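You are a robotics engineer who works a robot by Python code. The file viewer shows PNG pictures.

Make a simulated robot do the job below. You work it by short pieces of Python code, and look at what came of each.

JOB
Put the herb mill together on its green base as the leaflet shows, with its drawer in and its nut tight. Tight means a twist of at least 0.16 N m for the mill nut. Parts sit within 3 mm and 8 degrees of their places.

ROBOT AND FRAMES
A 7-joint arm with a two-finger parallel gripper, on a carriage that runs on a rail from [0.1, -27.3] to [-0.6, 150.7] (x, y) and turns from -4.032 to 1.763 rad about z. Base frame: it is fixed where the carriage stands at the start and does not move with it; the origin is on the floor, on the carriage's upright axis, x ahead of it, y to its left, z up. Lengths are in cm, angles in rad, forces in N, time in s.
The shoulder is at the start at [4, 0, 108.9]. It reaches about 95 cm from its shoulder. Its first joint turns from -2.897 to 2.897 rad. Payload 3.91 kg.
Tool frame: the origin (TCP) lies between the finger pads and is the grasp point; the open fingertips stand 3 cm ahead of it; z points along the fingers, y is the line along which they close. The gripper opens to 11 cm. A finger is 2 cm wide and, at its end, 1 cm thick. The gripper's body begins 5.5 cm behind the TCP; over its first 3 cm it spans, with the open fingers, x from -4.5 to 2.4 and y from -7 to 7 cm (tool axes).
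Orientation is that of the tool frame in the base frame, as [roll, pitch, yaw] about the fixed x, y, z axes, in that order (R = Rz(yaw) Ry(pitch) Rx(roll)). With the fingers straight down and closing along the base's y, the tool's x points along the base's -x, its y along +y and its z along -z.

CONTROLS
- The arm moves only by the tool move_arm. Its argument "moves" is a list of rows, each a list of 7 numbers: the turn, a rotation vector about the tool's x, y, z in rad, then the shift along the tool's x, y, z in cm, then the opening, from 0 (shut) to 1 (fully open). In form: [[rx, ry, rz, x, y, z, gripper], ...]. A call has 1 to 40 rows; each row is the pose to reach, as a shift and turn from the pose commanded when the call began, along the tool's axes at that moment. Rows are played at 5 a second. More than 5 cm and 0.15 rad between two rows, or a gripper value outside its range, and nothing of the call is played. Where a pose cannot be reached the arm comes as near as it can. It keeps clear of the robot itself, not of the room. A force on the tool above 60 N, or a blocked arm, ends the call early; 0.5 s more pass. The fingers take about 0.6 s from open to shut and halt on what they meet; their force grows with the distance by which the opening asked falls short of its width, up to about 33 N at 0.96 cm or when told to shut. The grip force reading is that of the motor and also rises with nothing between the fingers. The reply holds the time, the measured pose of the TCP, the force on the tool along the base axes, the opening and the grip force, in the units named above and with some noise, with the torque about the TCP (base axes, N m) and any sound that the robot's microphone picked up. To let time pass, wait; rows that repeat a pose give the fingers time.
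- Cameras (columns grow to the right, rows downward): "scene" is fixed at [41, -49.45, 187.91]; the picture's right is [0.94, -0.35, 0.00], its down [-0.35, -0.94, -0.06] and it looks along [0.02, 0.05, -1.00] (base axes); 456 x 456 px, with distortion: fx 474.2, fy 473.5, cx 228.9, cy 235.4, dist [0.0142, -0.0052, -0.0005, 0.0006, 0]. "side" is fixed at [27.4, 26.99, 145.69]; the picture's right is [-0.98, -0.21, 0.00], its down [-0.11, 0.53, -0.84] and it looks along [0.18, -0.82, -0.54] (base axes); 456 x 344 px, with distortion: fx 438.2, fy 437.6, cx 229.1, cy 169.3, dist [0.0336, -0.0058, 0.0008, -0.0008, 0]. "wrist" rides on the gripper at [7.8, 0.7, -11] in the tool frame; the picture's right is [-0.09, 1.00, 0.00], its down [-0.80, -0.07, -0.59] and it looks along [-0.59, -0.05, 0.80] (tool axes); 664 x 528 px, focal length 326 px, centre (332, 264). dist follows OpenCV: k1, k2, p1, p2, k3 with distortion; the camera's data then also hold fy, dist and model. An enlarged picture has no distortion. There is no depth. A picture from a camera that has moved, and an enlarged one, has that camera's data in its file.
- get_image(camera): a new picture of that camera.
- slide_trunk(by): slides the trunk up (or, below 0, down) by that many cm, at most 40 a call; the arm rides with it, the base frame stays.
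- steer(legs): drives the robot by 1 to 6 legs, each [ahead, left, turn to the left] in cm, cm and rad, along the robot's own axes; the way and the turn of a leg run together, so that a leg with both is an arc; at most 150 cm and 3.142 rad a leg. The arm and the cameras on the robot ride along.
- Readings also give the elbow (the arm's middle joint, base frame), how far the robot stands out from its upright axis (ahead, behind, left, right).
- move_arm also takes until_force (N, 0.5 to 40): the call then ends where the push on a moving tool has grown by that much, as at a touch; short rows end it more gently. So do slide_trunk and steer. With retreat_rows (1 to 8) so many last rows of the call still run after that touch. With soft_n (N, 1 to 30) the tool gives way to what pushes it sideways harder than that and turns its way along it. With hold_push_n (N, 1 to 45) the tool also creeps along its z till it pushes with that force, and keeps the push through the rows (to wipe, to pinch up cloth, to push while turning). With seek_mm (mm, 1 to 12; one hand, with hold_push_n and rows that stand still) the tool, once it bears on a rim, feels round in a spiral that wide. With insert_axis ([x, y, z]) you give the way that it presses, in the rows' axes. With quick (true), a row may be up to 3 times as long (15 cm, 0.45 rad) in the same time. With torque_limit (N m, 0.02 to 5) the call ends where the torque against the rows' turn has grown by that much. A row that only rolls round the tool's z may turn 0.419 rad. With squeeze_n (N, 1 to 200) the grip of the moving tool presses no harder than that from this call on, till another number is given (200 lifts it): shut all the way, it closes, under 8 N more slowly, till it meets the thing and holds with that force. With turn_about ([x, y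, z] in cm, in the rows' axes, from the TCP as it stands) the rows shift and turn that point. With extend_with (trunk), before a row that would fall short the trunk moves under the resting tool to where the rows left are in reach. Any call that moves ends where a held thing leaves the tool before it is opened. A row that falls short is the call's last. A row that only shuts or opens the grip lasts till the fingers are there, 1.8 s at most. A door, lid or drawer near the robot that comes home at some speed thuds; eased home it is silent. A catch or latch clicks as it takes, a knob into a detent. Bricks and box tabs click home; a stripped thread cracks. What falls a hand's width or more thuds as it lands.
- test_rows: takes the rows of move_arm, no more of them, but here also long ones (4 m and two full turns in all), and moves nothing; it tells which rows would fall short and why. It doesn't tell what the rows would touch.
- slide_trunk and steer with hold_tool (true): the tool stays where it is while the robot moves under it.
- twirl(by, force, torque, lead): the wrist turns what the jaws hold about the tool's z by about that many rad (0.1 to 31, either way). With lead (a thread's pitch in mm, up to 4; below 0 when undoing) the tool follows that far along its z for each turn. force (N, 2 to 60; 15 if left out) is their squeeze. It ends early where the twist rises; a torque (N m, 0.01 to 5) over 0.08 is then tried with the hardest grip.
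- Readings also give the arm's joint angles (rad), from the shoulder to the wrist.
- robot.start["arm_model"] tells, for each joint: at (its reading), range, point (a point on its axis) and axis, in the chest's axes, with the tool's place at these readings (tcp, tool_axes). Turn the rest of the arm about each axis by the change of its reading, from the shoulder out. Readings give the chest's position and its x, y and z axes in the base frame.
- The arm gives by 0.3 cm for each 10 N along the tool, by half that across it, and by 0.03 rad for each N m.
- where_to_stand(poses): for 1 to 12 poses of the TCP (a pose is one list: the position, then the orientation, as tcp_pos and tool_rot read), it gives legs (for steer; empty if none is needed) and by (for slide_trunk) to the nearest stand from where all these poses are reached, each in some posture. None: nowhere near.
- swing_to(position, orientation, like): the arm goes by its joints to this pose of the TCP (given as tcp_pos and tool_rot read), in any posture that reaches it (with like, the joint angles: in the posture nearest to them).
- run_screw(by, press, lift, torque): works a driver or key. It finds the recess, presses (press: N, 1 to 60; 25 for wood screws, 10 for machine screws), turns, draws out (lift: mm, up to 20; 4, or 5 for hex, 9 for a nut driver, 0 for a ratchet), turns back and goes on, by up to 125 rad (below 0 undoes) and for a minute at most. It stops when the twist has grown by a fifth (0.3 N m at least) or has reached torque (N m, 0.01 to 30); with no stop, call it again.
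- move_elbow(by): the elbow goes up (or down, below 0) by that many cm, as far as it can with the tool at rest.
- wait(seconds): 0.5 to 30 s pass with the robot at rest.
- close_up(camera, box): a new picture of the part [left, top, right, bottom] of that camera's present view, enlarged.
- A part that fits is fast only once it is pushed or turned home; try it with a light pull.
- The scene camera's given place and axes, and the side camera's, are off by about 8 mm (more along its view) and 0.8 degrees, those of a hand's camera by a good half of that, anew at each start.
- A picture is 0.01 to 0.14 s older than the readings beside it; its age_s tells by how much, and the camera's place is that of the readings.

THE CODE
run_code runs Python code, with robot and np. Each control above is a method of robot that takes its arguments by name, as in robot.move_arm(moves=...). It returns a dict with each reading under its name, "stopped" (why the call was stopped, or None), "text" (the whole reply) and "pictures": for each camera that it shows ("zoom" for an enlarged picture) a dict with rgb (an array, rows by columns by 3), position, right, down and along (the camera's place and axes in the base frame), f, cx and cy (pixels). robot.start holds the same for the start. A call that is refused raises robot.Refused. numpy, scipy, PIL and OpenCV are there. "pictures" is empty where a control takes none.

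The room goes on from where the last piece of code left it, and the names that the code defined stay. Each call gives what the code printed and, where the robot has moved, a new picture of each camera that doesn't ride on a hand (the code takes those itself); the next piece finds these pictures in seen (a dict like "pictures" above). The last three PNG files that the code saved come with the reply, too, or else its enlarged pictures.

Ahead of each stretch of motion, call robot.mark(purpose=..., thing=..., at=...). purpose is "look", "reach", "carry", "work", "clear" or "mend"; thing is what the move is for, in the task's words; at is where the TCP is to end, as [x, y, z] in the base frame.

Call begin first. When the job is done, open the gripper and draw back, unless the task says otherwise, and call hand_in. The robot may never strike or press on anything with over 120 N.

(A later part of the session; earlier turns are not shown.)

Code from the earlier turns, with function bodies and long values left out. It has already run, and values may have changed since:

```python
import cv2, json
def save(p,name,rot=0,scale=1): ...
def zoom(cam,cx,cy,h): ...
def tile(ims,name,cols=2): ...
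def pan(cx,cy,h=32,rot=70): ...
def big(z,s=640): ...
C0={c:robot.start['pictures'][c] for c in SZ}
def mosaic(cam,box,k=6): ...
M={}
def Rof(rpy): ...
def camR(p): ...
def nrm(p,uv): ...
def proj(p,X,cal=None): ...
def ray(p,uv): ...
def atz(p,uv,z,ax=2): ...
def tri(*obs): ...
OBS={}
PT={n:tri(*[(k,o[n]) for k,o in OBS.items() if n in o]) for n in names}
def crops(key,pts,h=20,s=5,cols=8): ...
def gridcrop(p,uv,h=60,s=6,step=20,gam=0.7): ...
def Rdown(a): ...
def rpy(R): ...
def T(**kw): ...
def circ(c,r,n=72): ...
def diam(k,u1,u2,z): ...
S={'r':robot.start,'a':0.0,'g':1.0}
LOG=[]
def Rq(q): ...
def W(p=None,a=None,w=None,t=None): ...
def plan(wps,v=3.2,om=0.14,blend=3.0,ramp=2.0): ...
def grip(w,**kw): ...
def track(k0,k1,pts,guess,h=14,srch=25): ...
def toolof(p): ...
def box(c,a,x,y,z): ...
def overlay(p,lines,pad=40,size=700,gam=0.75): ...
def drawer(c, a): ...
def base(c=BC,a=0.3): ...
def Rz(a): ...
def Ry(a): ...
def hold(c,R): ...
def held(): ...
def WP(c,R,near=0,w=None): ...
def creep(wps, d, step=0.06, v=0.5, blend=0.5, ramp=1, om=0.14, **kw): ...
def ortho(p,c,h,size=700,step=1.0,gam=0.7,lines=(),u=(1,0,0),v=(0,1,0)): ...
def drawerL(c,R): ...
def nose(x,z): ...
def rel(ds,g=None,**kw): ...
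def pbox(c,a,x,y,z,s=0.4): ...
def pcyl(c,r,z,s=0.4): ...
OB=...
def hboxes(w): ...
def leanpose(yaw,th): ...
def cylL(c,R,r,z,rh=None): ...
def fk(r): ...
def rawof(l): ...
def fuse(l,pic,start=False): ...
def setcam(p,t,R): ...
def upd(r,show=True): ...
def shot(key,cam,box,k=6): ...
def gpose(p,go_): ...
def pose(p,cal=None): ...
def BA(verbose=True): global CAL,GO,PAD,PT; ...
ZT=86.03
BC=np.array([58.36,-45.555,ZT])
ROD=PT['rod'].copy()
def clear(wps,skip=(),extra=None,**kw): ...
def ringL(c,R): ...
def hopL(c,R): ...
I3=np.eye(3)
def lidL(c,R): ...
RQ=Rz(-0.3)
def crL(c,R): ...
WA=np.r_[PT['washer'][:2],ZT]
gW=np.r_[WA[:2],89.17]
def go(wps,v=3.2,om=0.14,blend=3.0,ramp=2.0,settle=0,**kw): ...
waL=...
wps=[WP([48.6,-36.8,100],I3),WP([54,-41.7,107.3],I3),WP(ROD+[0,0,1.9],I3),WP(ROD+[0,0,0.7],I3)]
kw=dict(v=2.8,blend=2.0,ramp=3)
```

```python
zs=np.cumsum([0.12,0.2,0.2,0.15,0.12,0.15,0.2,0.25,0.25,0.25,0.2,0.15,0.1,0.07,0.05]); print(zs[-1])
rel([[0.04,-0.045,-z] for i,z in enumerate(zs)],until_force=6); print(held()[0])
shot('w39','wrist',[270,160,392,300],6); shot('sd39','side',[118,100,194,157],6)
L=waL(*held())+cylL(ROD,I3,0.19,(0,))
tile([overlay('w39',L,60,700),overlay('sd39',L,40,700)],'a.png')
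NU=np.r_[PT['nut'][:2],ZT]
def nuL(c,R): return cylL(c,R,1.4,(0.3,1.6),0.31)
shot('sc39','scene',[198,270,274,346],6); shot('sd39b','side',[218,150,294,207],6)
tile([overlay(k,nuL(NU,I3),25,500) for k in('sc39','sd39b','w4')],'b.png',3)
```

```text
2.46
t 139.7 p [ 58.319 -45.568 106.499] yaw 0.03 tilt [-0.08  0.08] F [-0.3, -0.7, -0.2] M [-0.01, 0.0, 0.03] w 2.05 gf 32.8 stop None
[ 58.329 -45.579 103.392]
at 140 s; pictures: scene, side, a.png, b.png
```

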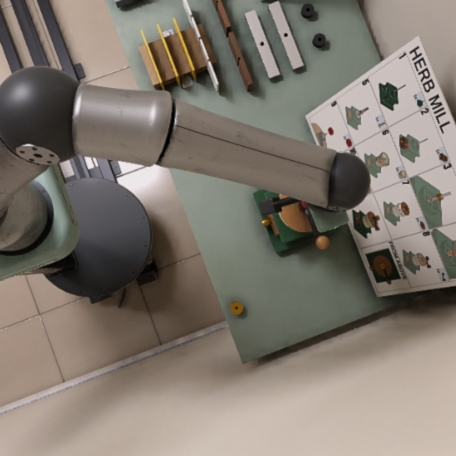

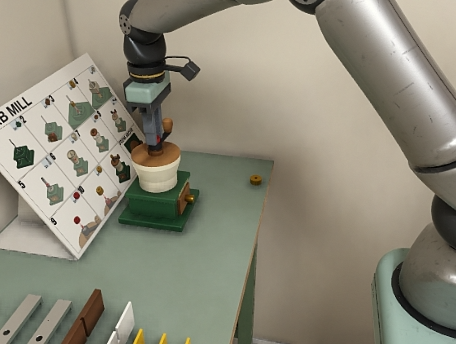

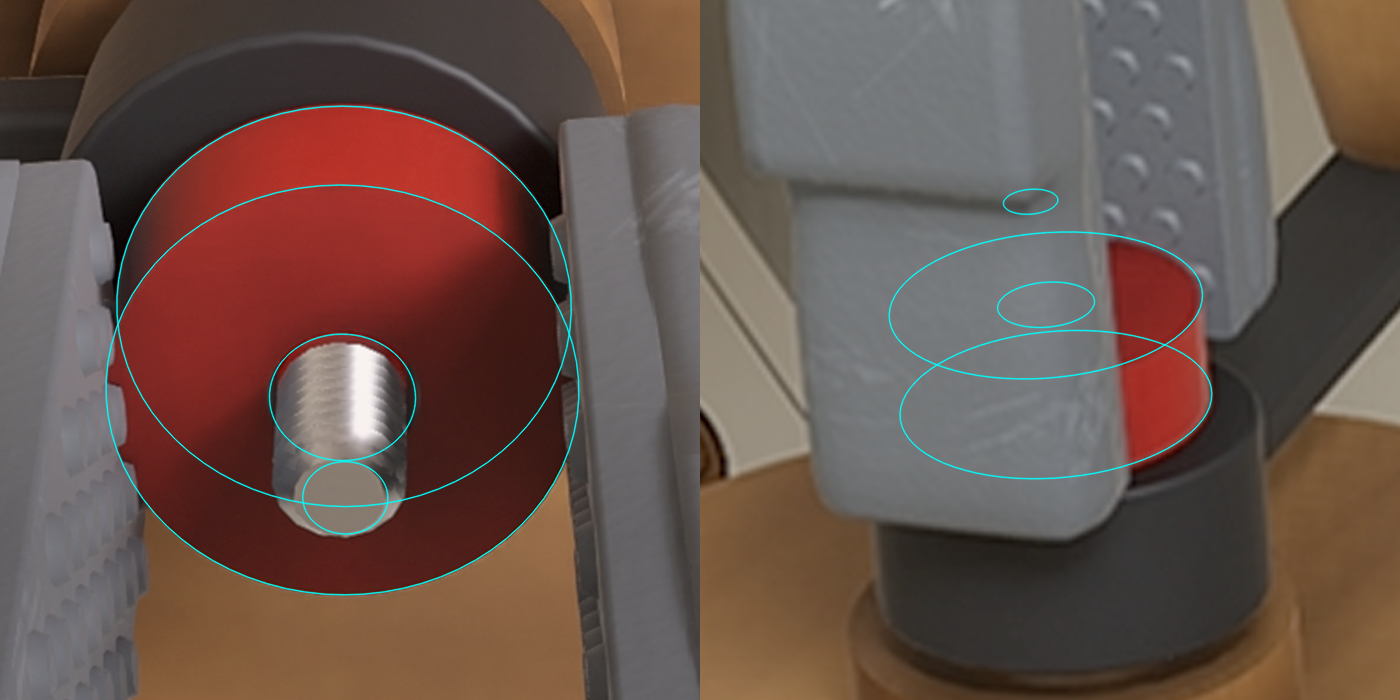

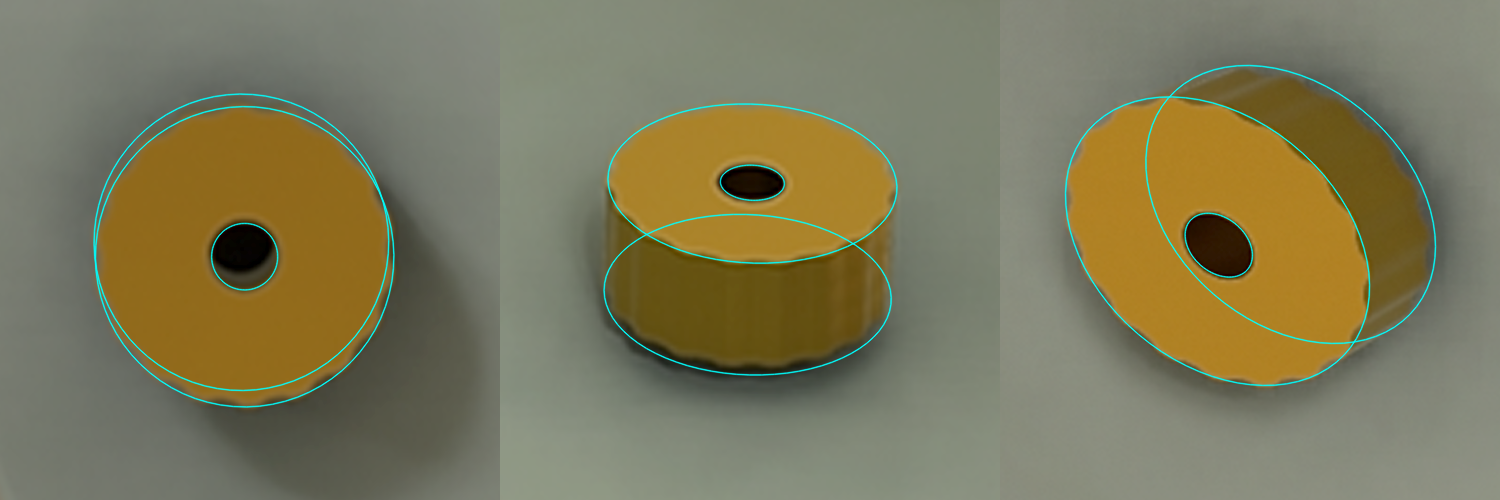

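```python
gN=np.r_[NU[:2],89.38]
wps=[W([58.1,-45.7,111.2],2,3.2),W([41,-58.8,106],24,4.0),W(gN+[0,0,8],30,4.0),W(gN+[0,0,2.8],30,4.0)]
robot.mark(purpose='clear',thing='red washer',at=[58.1,-45.7,111])
grip(3.2)
if clear(wps,blend=3)>0.25:
    robot.mark(purpose='reach',thing='mill nut',at=gN.tolist())
    go(wps,blend=3,settle=1)
    shot('w40','wrist',[270,160,392,300],6); shot('sd40','side',[118,105,194,162],6)
    tile([overlay('w40',nuL(NU,I3),100,600),ortho('w40',NU+[0,0,1.6],1.5,600,0.25),overlay('sd40',waL(np.array([58.36,-45.56,103.26]),I3),50,600)],'a.png',3)
```

```text
t 140.3 p [ 58.339 -45.509 106.504] yaw 0.09 tilt [-0.08  0.08] F [1.3, 0.6, -0.3] M [0.01, -0.01, 0.02] w 3.24 gf 0.1 stop None
   ['mean force: [0.14, -0.17, 0.12]']
15 rows; gaps {'rod': (1.27, 0.5, 8), 'sp': (0.91, 0.5, 8), 'lid': (2.28, 0.5, 5), 'crank': (0.66, 0.5, 8), 'nut': (1.63, 15.0, 8)} every row is in reach
t 144.0 p [ 39.525 -60.102  91.938] yaw 29.88 tilt [ 0.07 -0.01] F [0.2, 0.8, -0.3] M [-0.01, 0.01, 0.02] w 3.85 gf 0.1 stop None
at 144 s; pictures: scene, side, a.png
```

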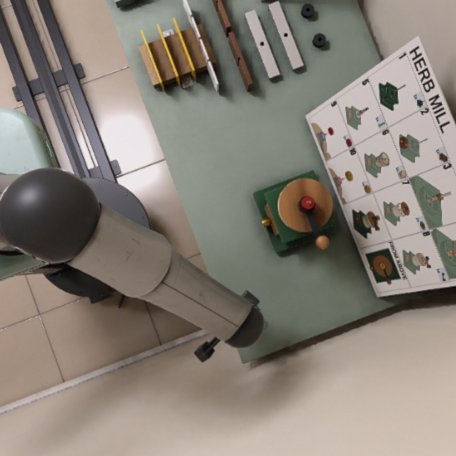

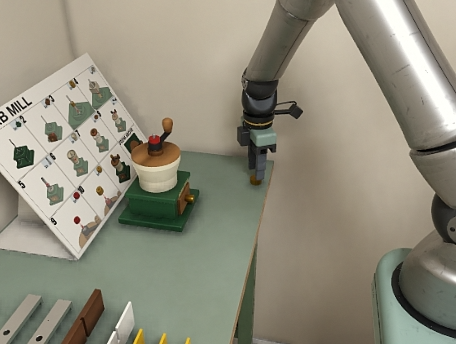

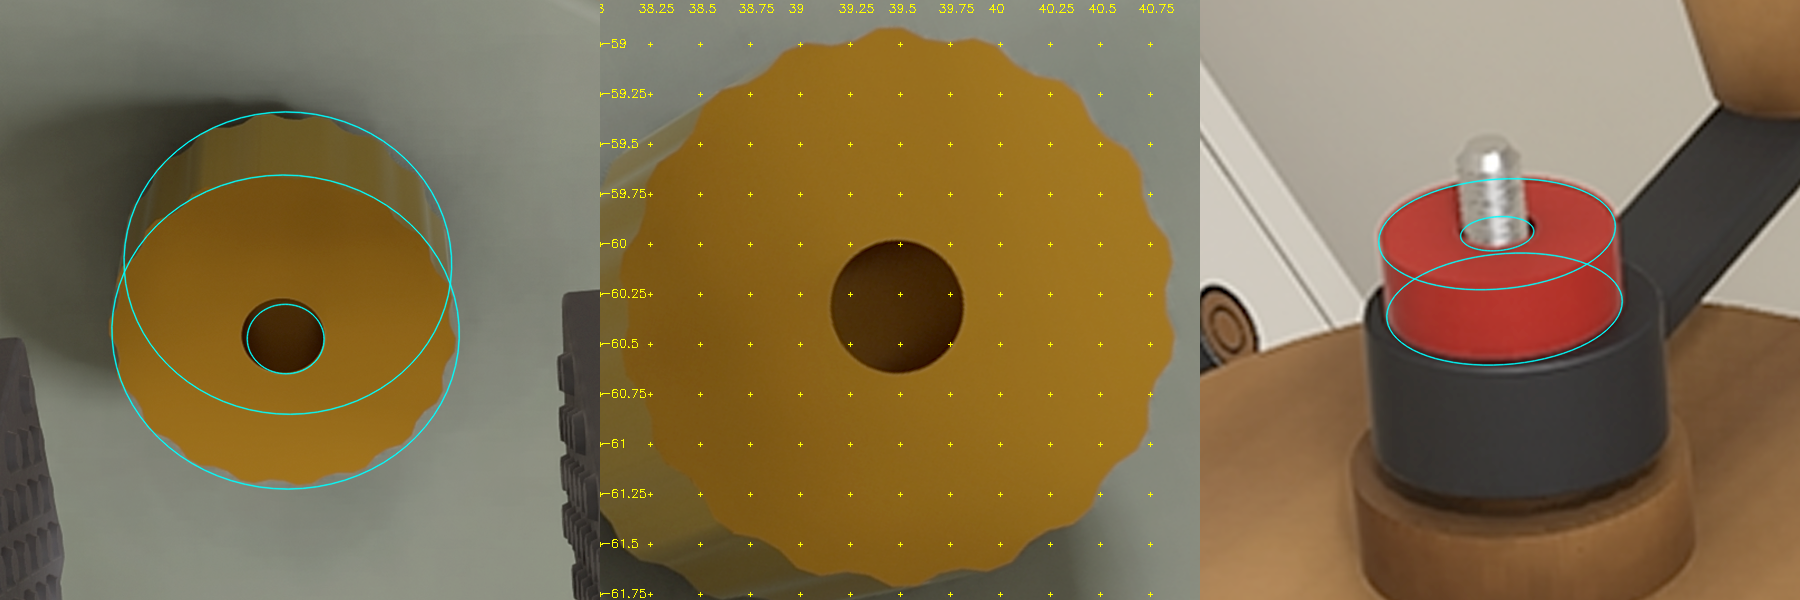

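```python
go([W([39.485,-60.29,89.38],30,3.9)],v=1.0)
shot('w41','wrist',[270,180,392,300],6)
tile([ortho('w41',NU+[0,0,1.6],1.5,600,0.25,lines=[circ(S['p']+S['R']@[0,0,S['p'][2]-87.63],0.33)])],'a.png',1)
```

```text
t 145.3 p [ 39.511 -60.365  89.445] yaw 29.87 tilt [0. 0.] F [0.1, 0.1, -0.2] M [-0.02, 0.0, 0.03] w 3.85 gf 0.1 stop None
at 145 s; pictures: scene, side, a.png
```

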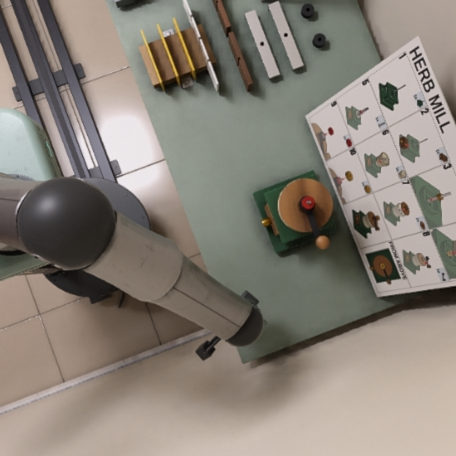

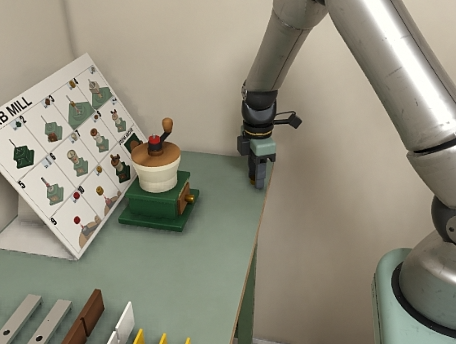

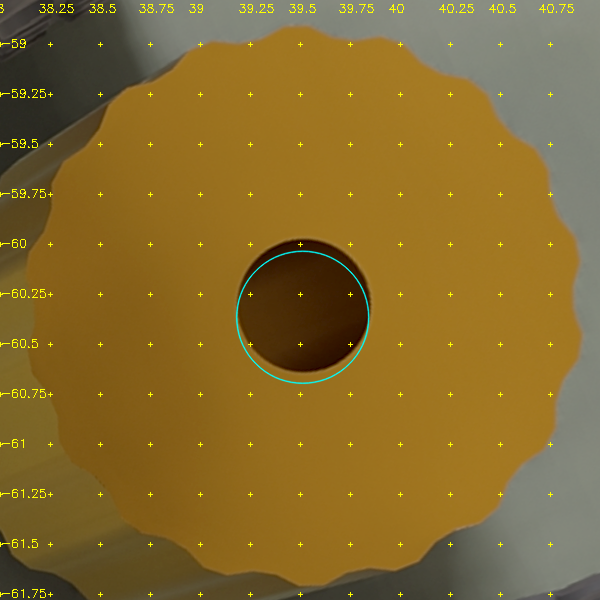

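```python
S['g']=0.0; rel([[0.005,0.05,0]])
shot('w41','wrist',[270,180,392,300],6)
im=ortho('w41',NU+[0,0,1.6],1.5,600,0.25,lines=[circ(S['p']+S['R']@[0,0,S['p'][2]-87.63],0.33)])
S['hp']=np.array([0,0,S['p'][2]-ZT]); S['hR']=np.diag([-1.,1,-1]); OB.pop('nut')
wps=[W([42,-58.5,101],52),W([54,-48.5,111],102),W(ROD+[0,0,5.4],117),W(ROD+[0,0,S['hp'][2]+0.6],120)]
robot.mark(purpose='carry',thing='mill nut',at=(ROD+[0,0,3.1]).tolist())
kw=dict(v=2.8,blend=2.5,ramp=3)
if 2.4<S['r']['grip_width']<2.9 and clear(wps,extra=[((-1.4,1.4),(-1.4,1.4),(1.8,3.4))],**kw)>0.4:
    go(wps,settle=1,**kw); print(held()[0],'cmd',S['cmd'],S['r']['joint angles'])
    shot('w42','wrist',[270,150,392,300],6); shot('sd42','side',[118,100,194,157],6)
    def nuL(c,R): return cylL(c,R,1.4,(0.4,1.6),0.33)
    L=nuL(*held())+cylL(ROD,I3,0.19,(0,))+cylL(ROD,I3,0.3,(-0.96,))+waL(np.array([58.35,-45.56,103.28]),I3)[1:2]
    tile([im,overlay('w42',L,60,600),overlay('sd42',L,30,600)],'a.png',3)
```

```text
t 145.8 p [ 39.509 -60.355  89.393] yaw 29.82 tilt [0.05 0.02] F [-0.1, -0.1, -0.1] M [0.03, 0.0, 0.04] w 2.63 gf 32.3 stop None
17 rows; gaps {'rod': (0.52, 17.0, 11), 'sp': (2.28, 17.0, 11), 'crank': (2.33, 17.0, 11)} every row is in reach
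t 149.9 p [ 58.257 -45.52  109.007] yaw 119.92 tilt [-0.16 -0.07] F [0.5, -0.8, 0.5] M [-0.01, 0.0, 0.01] w 2.63 gf 32.9 stop None
[ 58.261 -45.53  105.644] cmd [ 58.361 -45.559 108.983] [0.332, 0.536, -0.009, 1.428, 0.002, 1.176, -2.433]
at 150 s; pictures: scene, side, a.png
```

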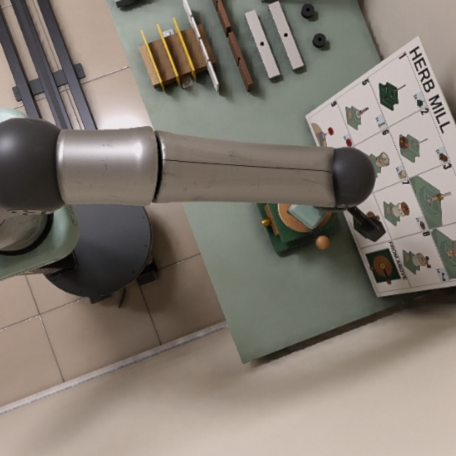

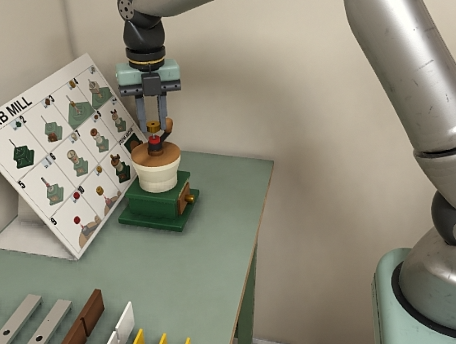

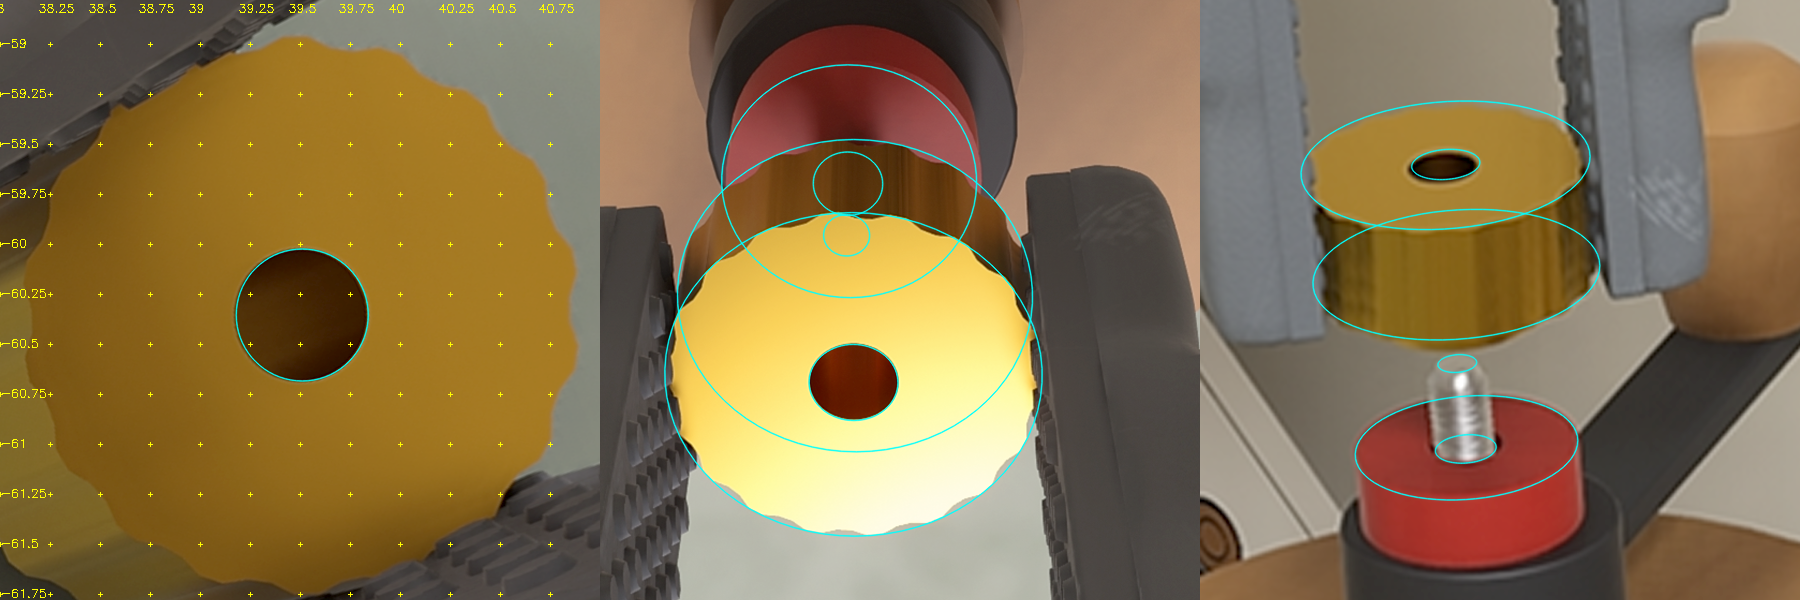

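```python
zs=np.cumsum([0.1,0.15,0.15,0.12,0.1]+[0.07]*13); print(zs[-1])
rel([[0.065,-0.02,-z] for i,z in enumerate(zs)],until_force=3.5); print(held()[0])
def nutlook(name='a.png'):
    shot('w43','wrist',[270,150,392,300],6); shot('sd43','side',[118,100,194,157],6)
    L=nuL(*held())+cylL(ROD,I3,0.19,(0,))+waL(np.array([58.35,-45.56,103.28]),I3)[0:1]
    tile([overlay('w43',L,60,600),overlay('sd43',L,30,600)],name,2)
nutlook()
```

```text
1.5300000000000007
t 153.2 p [ 58.367 -45.518 107.989] yaw 120.31 tilt [-0.15 -0.1 ] F [0.4, -0.2, 0.1] M [-0.03, 0.02, -0.01] w 2.65 gf 32.9 stop stopped in row 14: the force on the tool changed by as much as was asked; the commanded pose now lies on the row's line, as far along as the tool got
[ 58.373 -45.527 104.626]
at 153 s; pictures: scene, side, a.png
```

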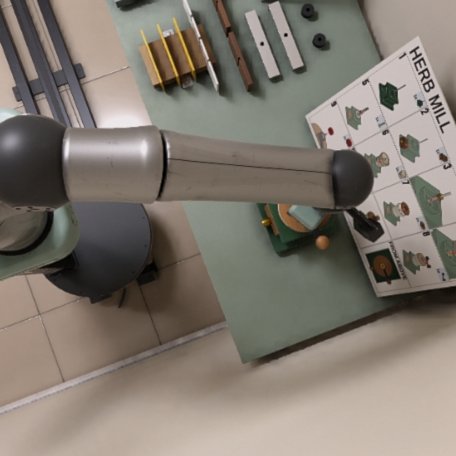

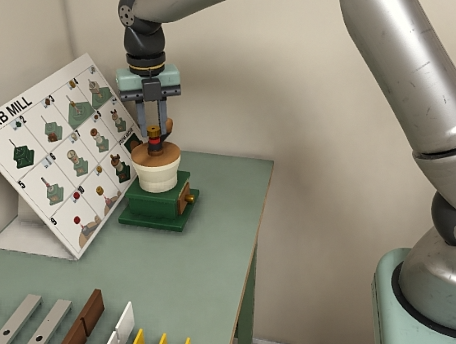

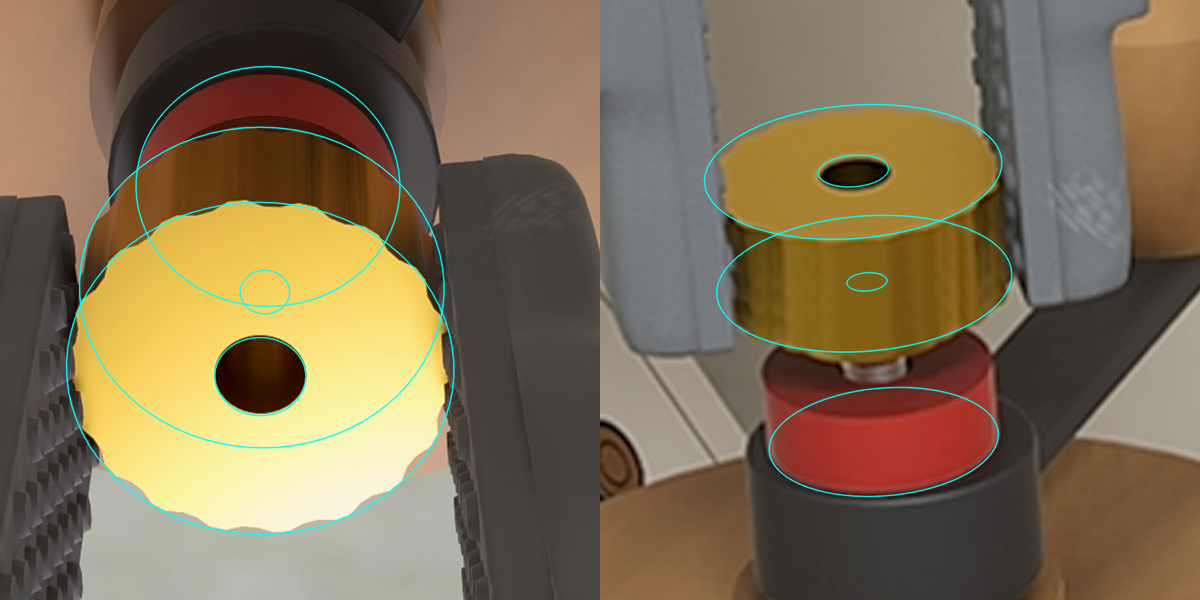

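```python
robot.mark(purpose='work',thing='mill nut',at=[58.36,-45.56,107.45])
uv0=proj(M['sd43'],held()[0]+[0,0,1.6]); M['sdA']=M['sd43']
an=np.cumsum([0,0.1,0.2]+[0.3]*15+[0.25,0.15]); print(an[-1])
r=robot.move_arm(moves=[[0,0,float(a),0,0,0,0] for a in an],hold_push_n=4,torque_limit=0.22)
S['a']-=r['joint angles'][6]-S['r']['joint angles'][6]; upd(r); print(held()[0],r['joint angles'])
nutlook()
def nutz():
    o=track('sdA','sd43',{'n':uv0},{'n':proj(M['sd43'],[58.36,-45.56,106])},h=12,srch=16)
    if o:
        u=np.array(o['n']); J=proj(M['sd43'],[58.36,-45.56,106.5])-proj(M['sd43'],[58.36,-45.56,105.5]); print('nut shift px',u-uv0,'dz',(u-uv0)@J/(J@J))
nutz()
```

```text
5.199999999999999
t 157.6 p [ 58.368 -45.559 107.9  ] yaw -178.18 tilt [-0.2  -0.31] F [2.9, -2.3, 4.3] M [0.04, 0.03, 0.06] w 2.65 gf 32.9 stop None
[ 58.387 -45.571 104.537] [-0.291, 0.778, -1.049, 1.443, 0.682, 1.306, 2.306]
at 158 s; pictures: scene, side, a.png
```

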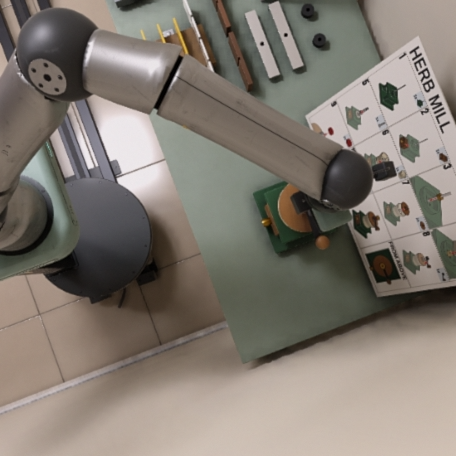

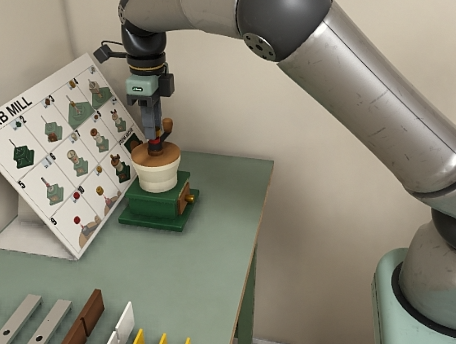

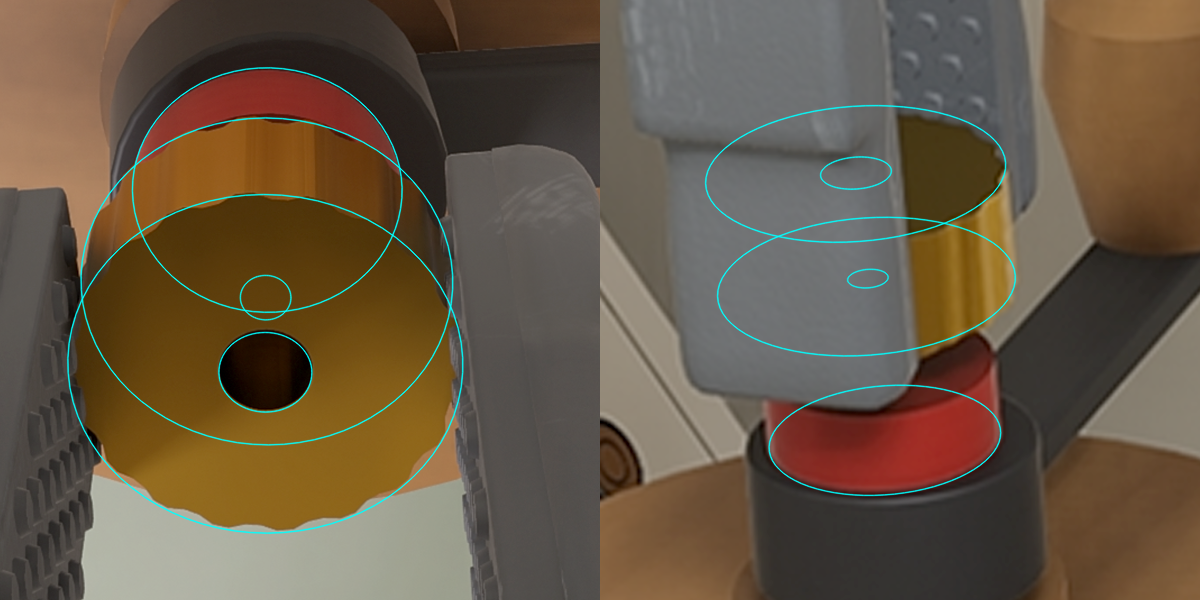

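```python
r=robot.twirl(by=31,force=15,torque=0.25,lead=1.0)
S['a']-=r['joint angles'][6]-S['r']['joint angles'][6]; upd(r); print(r['text'])
nutlook(); nutz()
```

```text
t 209.1 p [ 58.346 -45.524 107.66 ] yaw -49.47 tilt [-0.54 -0.52] F [-0.4, -0.5, 0.1] M [0.0, 0.02, -0.01] w 4.18 gf 0.2 stop the twist at the wrist rose to the torque asked for
   ['mean force: [-0.21, -0.17, -0.48]', 'fingers rolled: 19.757', 'strokes: 9', 'stopped: the twist at the wrist rose to the torque asked for']
time: 209.1
tcp_pos: [58.4, -45.58, 107.68]
tool_rot: [3.14, 0.014, 2.276]
ft_force: [-0.4, -0.5, 0.1]
mean force: [-0.21, -0.17, -0.48]
moment: [0.0, 0.02, -0.01]
grip_width: 4.18
grip_force: 0.2
joint angles: [0.169, 0.555, -0.246, 1.452, 0.136, 1.14, 0.429]
elbow: [26.86, -31.34, 139.28]
trunk travel left (down, up): [-53.5, 5.5]
robot x, y, heading: [0.09, -26.63, -0.0]
stands out: [64.0, 20.9, 198.2, 24.5]
chest position: [0.14, -26.43, 109.06]
chest axes: [[1.0, 0.0008, 0.0], [-0.0008, 1.0, 0.0], [0.0, 0.0, 1.0]]
fingers rolled: 19.757
strokes: 9
stopped: the twist at the wrist rose to the torque asked for
nut shift px [ 1.09 10.71] dz -0.3966489411477645
at 209 s; pictures: scene, side, a.png
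```

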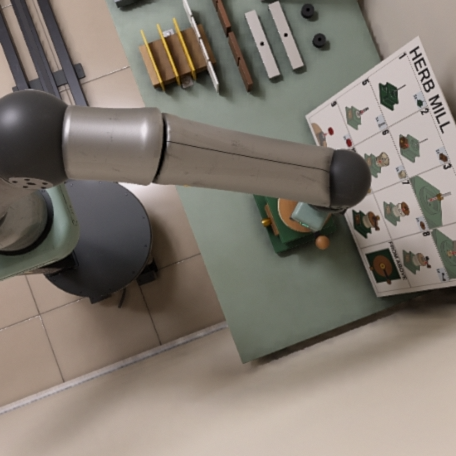

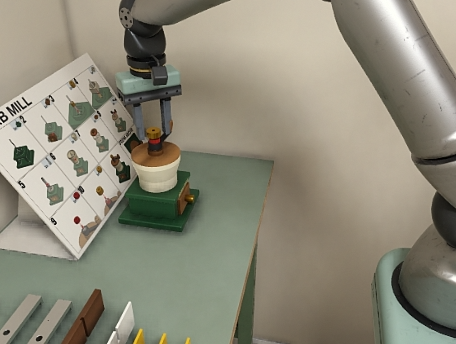

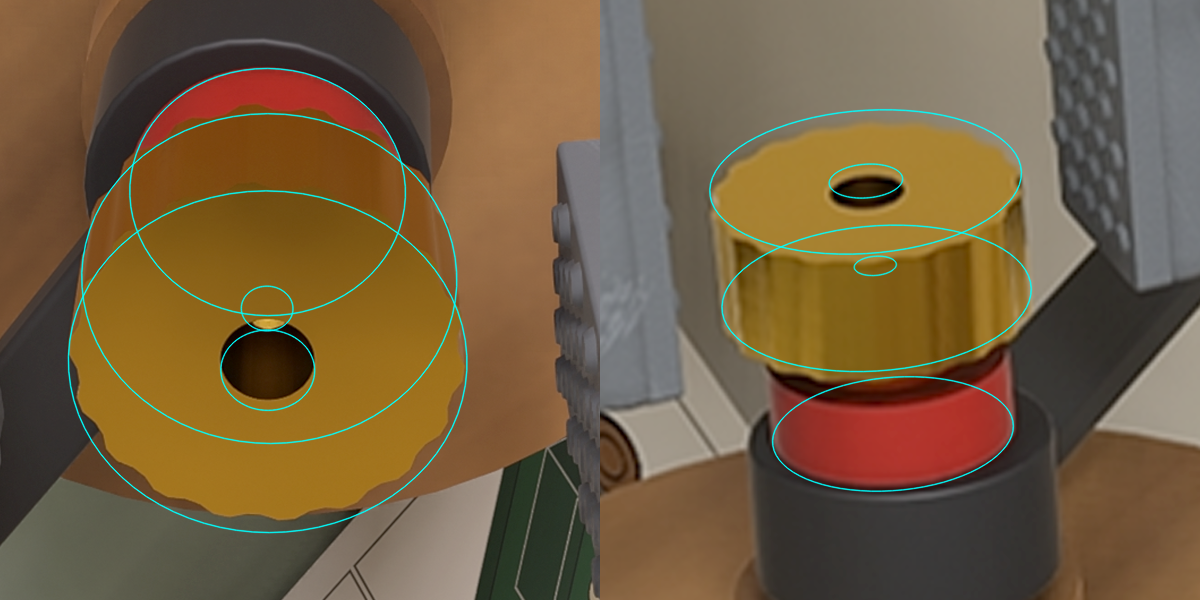

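```python
z=zoom('side',153,139,29); z['cam']='side'
u=(-0.92,-0.392,0)
tile([ortho(k,[58.36,-45.56,104.5],3.0,660,0.5,0.6,u=u,v=(0,0,1)) for k in (z,'sdA','sd42','sd40')],'a.png',2)
print(T(sd43=np.array(uv0)+[1.09,10.71+0.7],w43=proj(M['w43'],held()[0]+[0,0,1.6])+[0,-9]))
```

```text
[ 58.37  -45.536 105.799]
at 209 s; pictures: a.png
```

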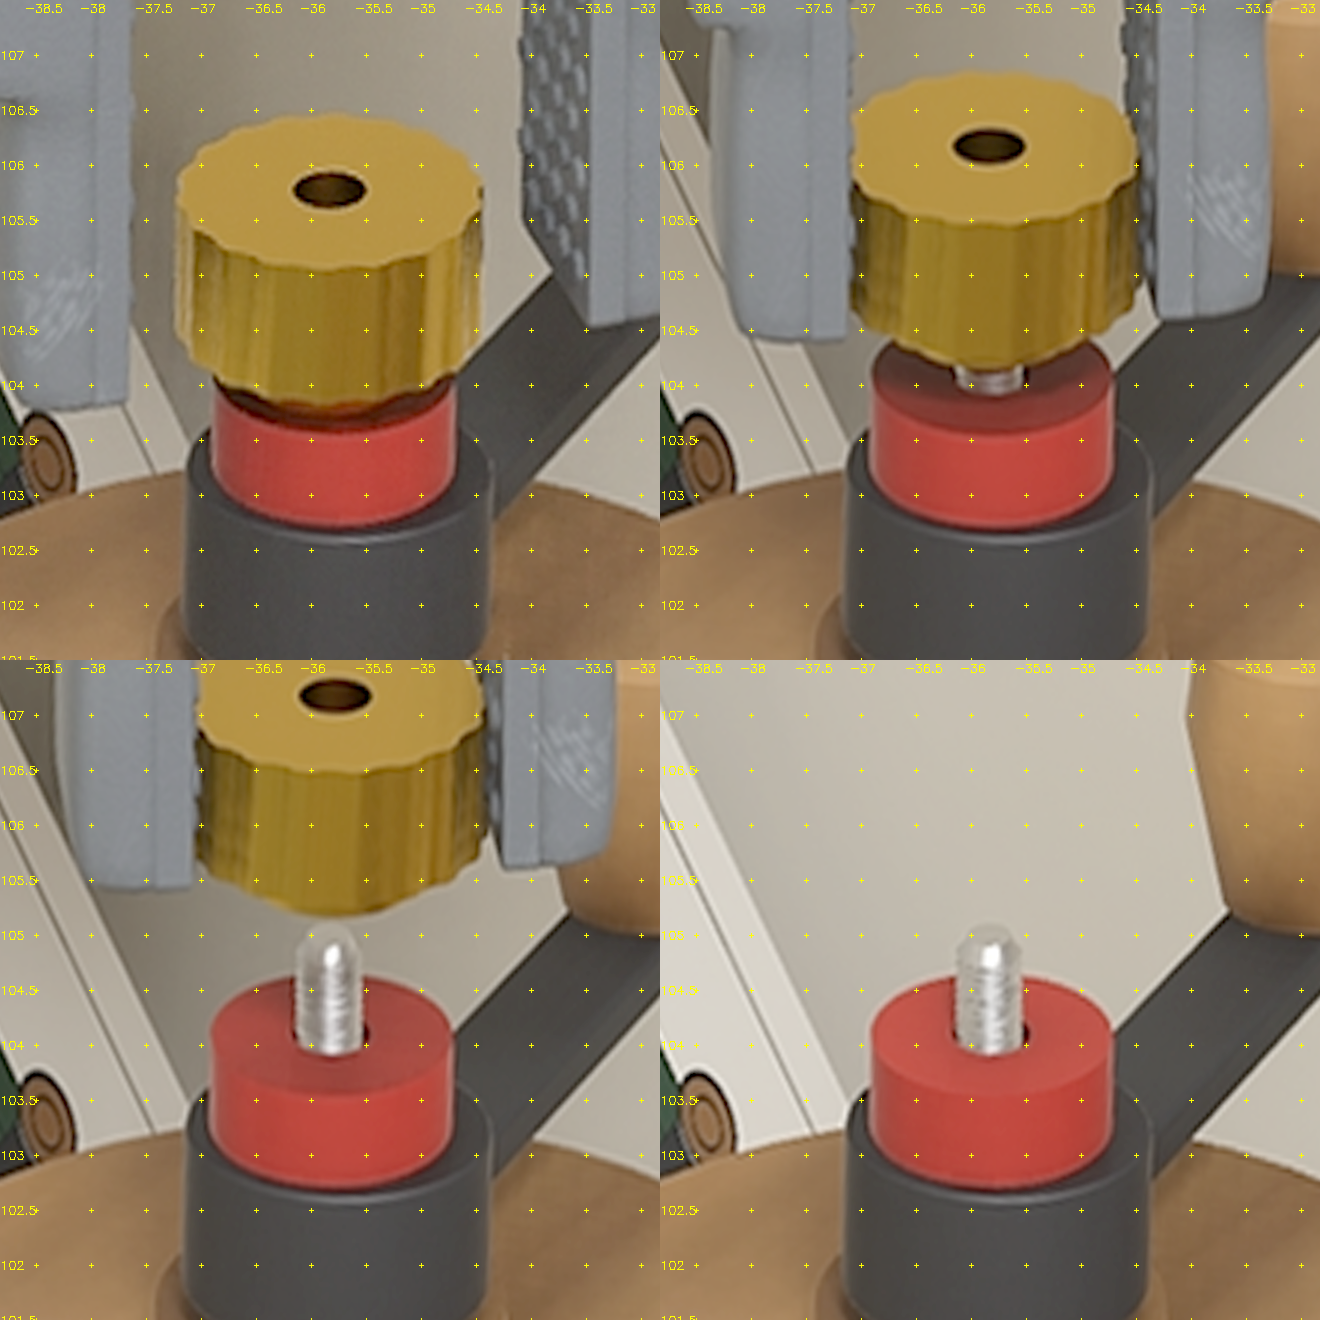

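```python
robot.mark(purpose='work',thing='mill nut',at=[58.36,-45.55,107.6])
a0=np.degrees(S['a'])
rows,Q=plan([W([58.36,-45.55,107.6],a0,0.0)],ramp=1); last=np.array(rows[-1]); last[6]=0
S['g']=0.0; upd(robot.move_arm(moves=[last.tolist()]*4)); a1=np.degrees(S['a'])
r=robot.move_arm(moves=[[0,0,0.03*i,0,0,0.03*i*0.016,0] for i in range(1,31)],torque_limit=0.23); upd(r)
print('turned deg',a1-np.degrees(S['a']))
nutlook(); nutz()
```

```text
t 210.0 p [ 58.402 -45.575 107.692] yaw -49.43 tilt [ 0.04 -0.04] F [-0.2, 0.9, 3.0] M [-0.02, 0.02, 0.04] w 2.65 gf 33.4 stop None
   ['mean force: [-0.52, 0.13, 2.58]']
t 211.0 p [ 58.384 -45.558 107.696] yaw -51.79 tilt [ 0.09 -0.07] F [0.7, -0.4, 0.6] M [0.02, 0.04, -0.13] w 2.65 gf 32.9 stop stopped in row 3: the torque grew by the amount asked; the commanded pose is now the measured one
turned deg 2.3532577444506586
nut shift px [ 1.087 10.722] dz -0.39710243025756914
at 211 s; pictures: scene, side, a.png
```

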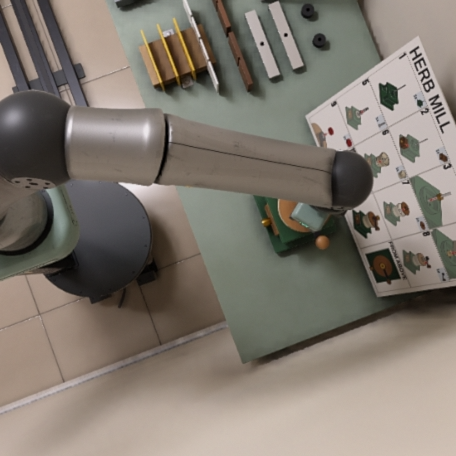

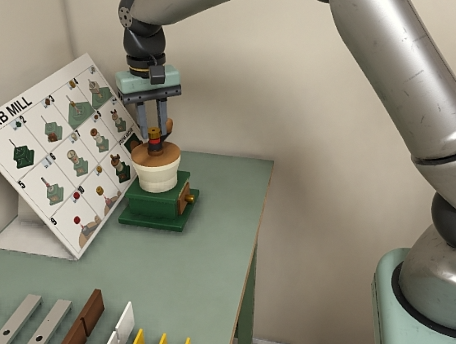

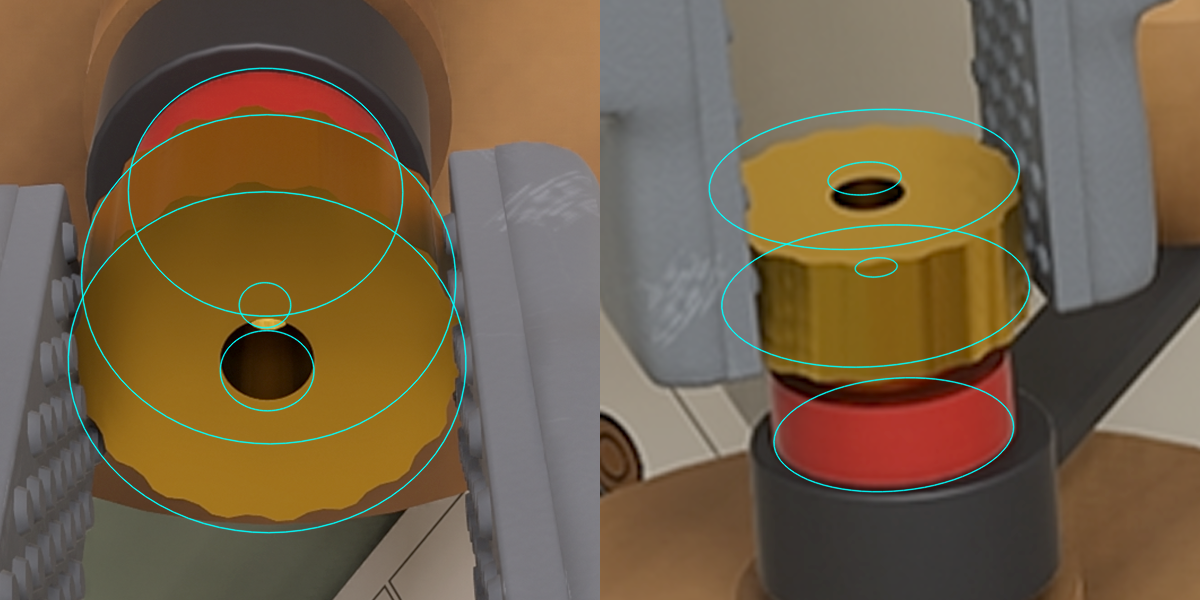

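```python
robot.mark(purpose='clear',thing='herb mill',at=[42,-35,120])
grip(4.5)
wps=[W([58.2,-45.4,115.5],-50,7),W([42,-35,120],-35,11)]
if clear(wps)>0.5: go(wps)
shot('scF','scene',[240,155,350,265],6); shot('sdF','side',[105,108,225,238],6)
LF=drawerL(np.array([52.68,-45.56,87.8]),Rz(180))[:2]+hopL(np.array([58.36,-45.555,93.43]),I3)[3:]+lidL(np.array([58.36,-45.555,99.72]),I3)[1:2]+crL(np.array([58.36,-45.555,101.8]),I3)[4:]+nuL(np.array([58.36,-45.555,104.15]),I3)[1:2]
tile([overlay('scF',LF,70,800),overlay('sdF',LF,70,800)],'a.png')
now=robot.get_image(camera='scene')['pictures']['scene']['rgb']
tile([cv2.resize(C0['scene']['rgb'],None,fx=1.6,fy=1.6),cv2.resize(now,None,fx=1.6,fy=1.6)],'b.png')
print([(l['time'],x) for l in LOG for x in l['text'].split('\n') if 'sound' in x or 'heard' in x or 'thud' in x or 'crack' in x])
```

```text
t 211.5 p [ 58.366 -45.613 107.652] yaw -51.28 tilt [ 0.05 -0.02] F [0.0, -0.6, 0.8] M [-0.02, -0.05, -0.03] w 4.55 gf 0.1 stop None
   ['mean force: [-0.29, -0.17, -0.28]']
11 rows; gaps {'rod': (1.99, 0.5, 5), 'sp': (2.22, 0.5, 5), 'crank': (1.98, 0.5, 5)} every row is in reach
t 214.2 p [ 42.157 -34.84  120.072] yaw -35.25 tilt [-0.1  -0.31] F [-0.4, 0.1, -0.4] M [0.0, -0.01, 0.02] w 10.8 gf 0.1 stop None
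[]
at 214 s; pictures: scene, side, a.png, b.png
```

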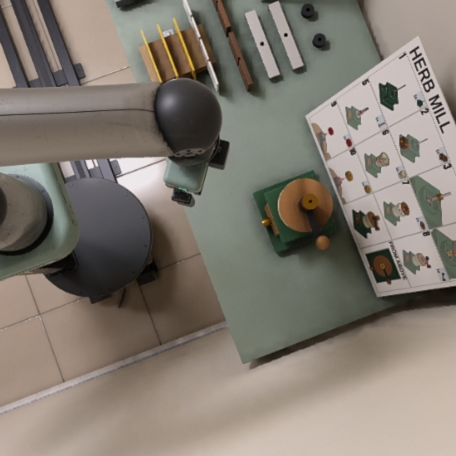

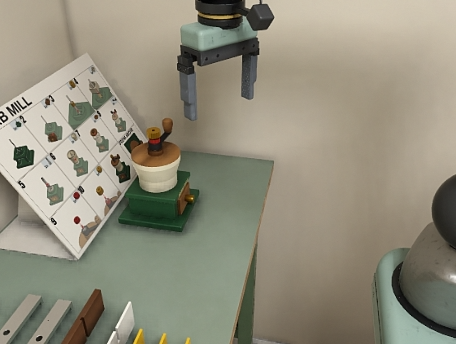

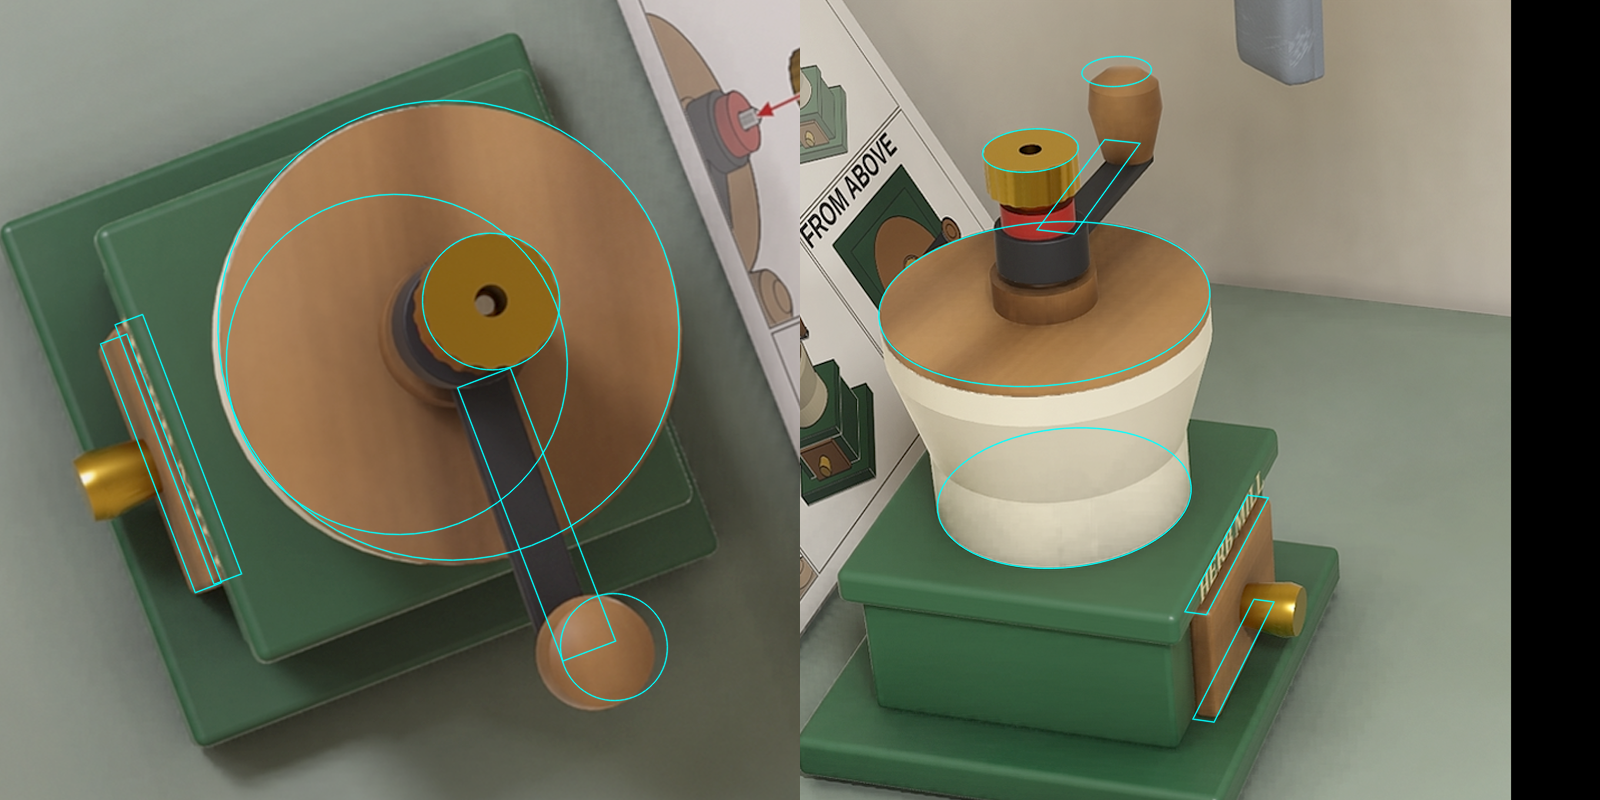

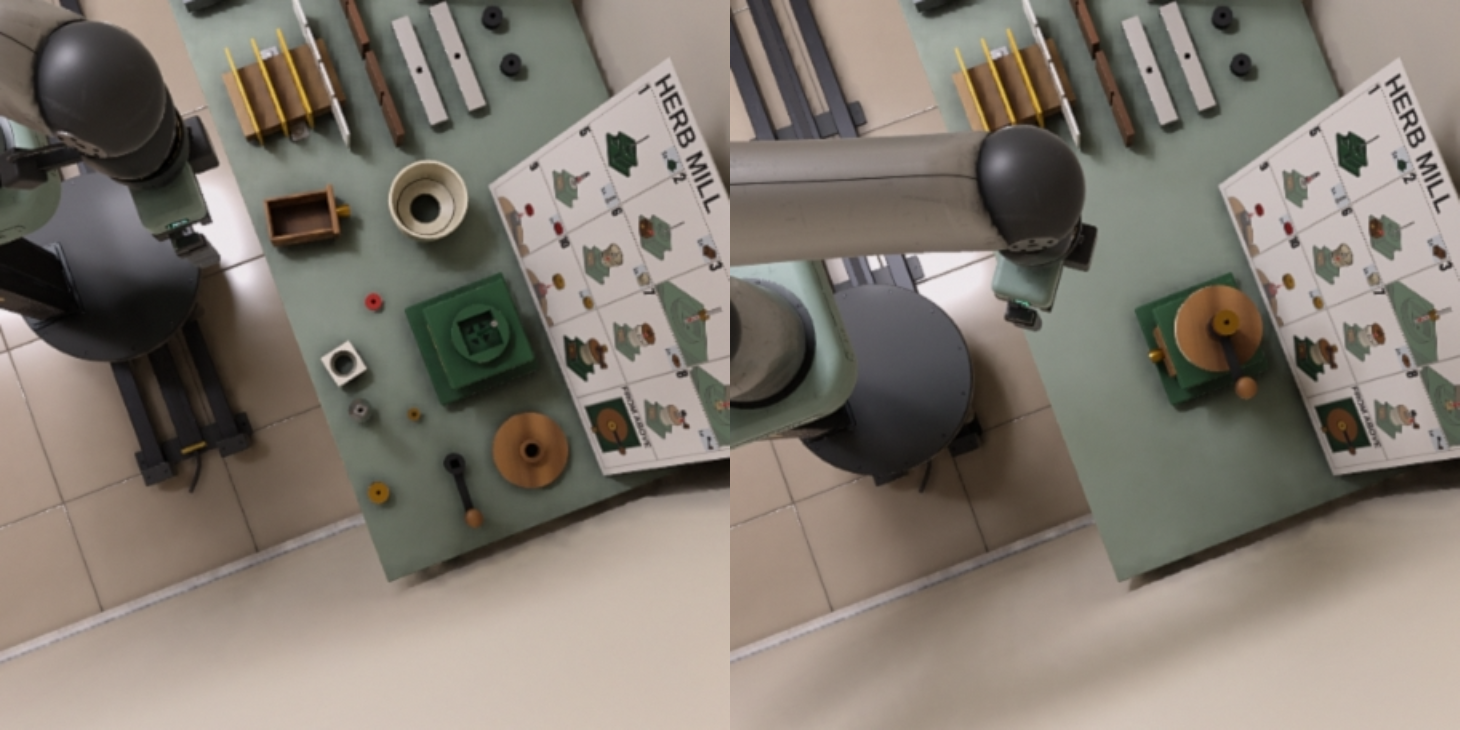

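Request:
hand_in()

```text
Handed in.
```

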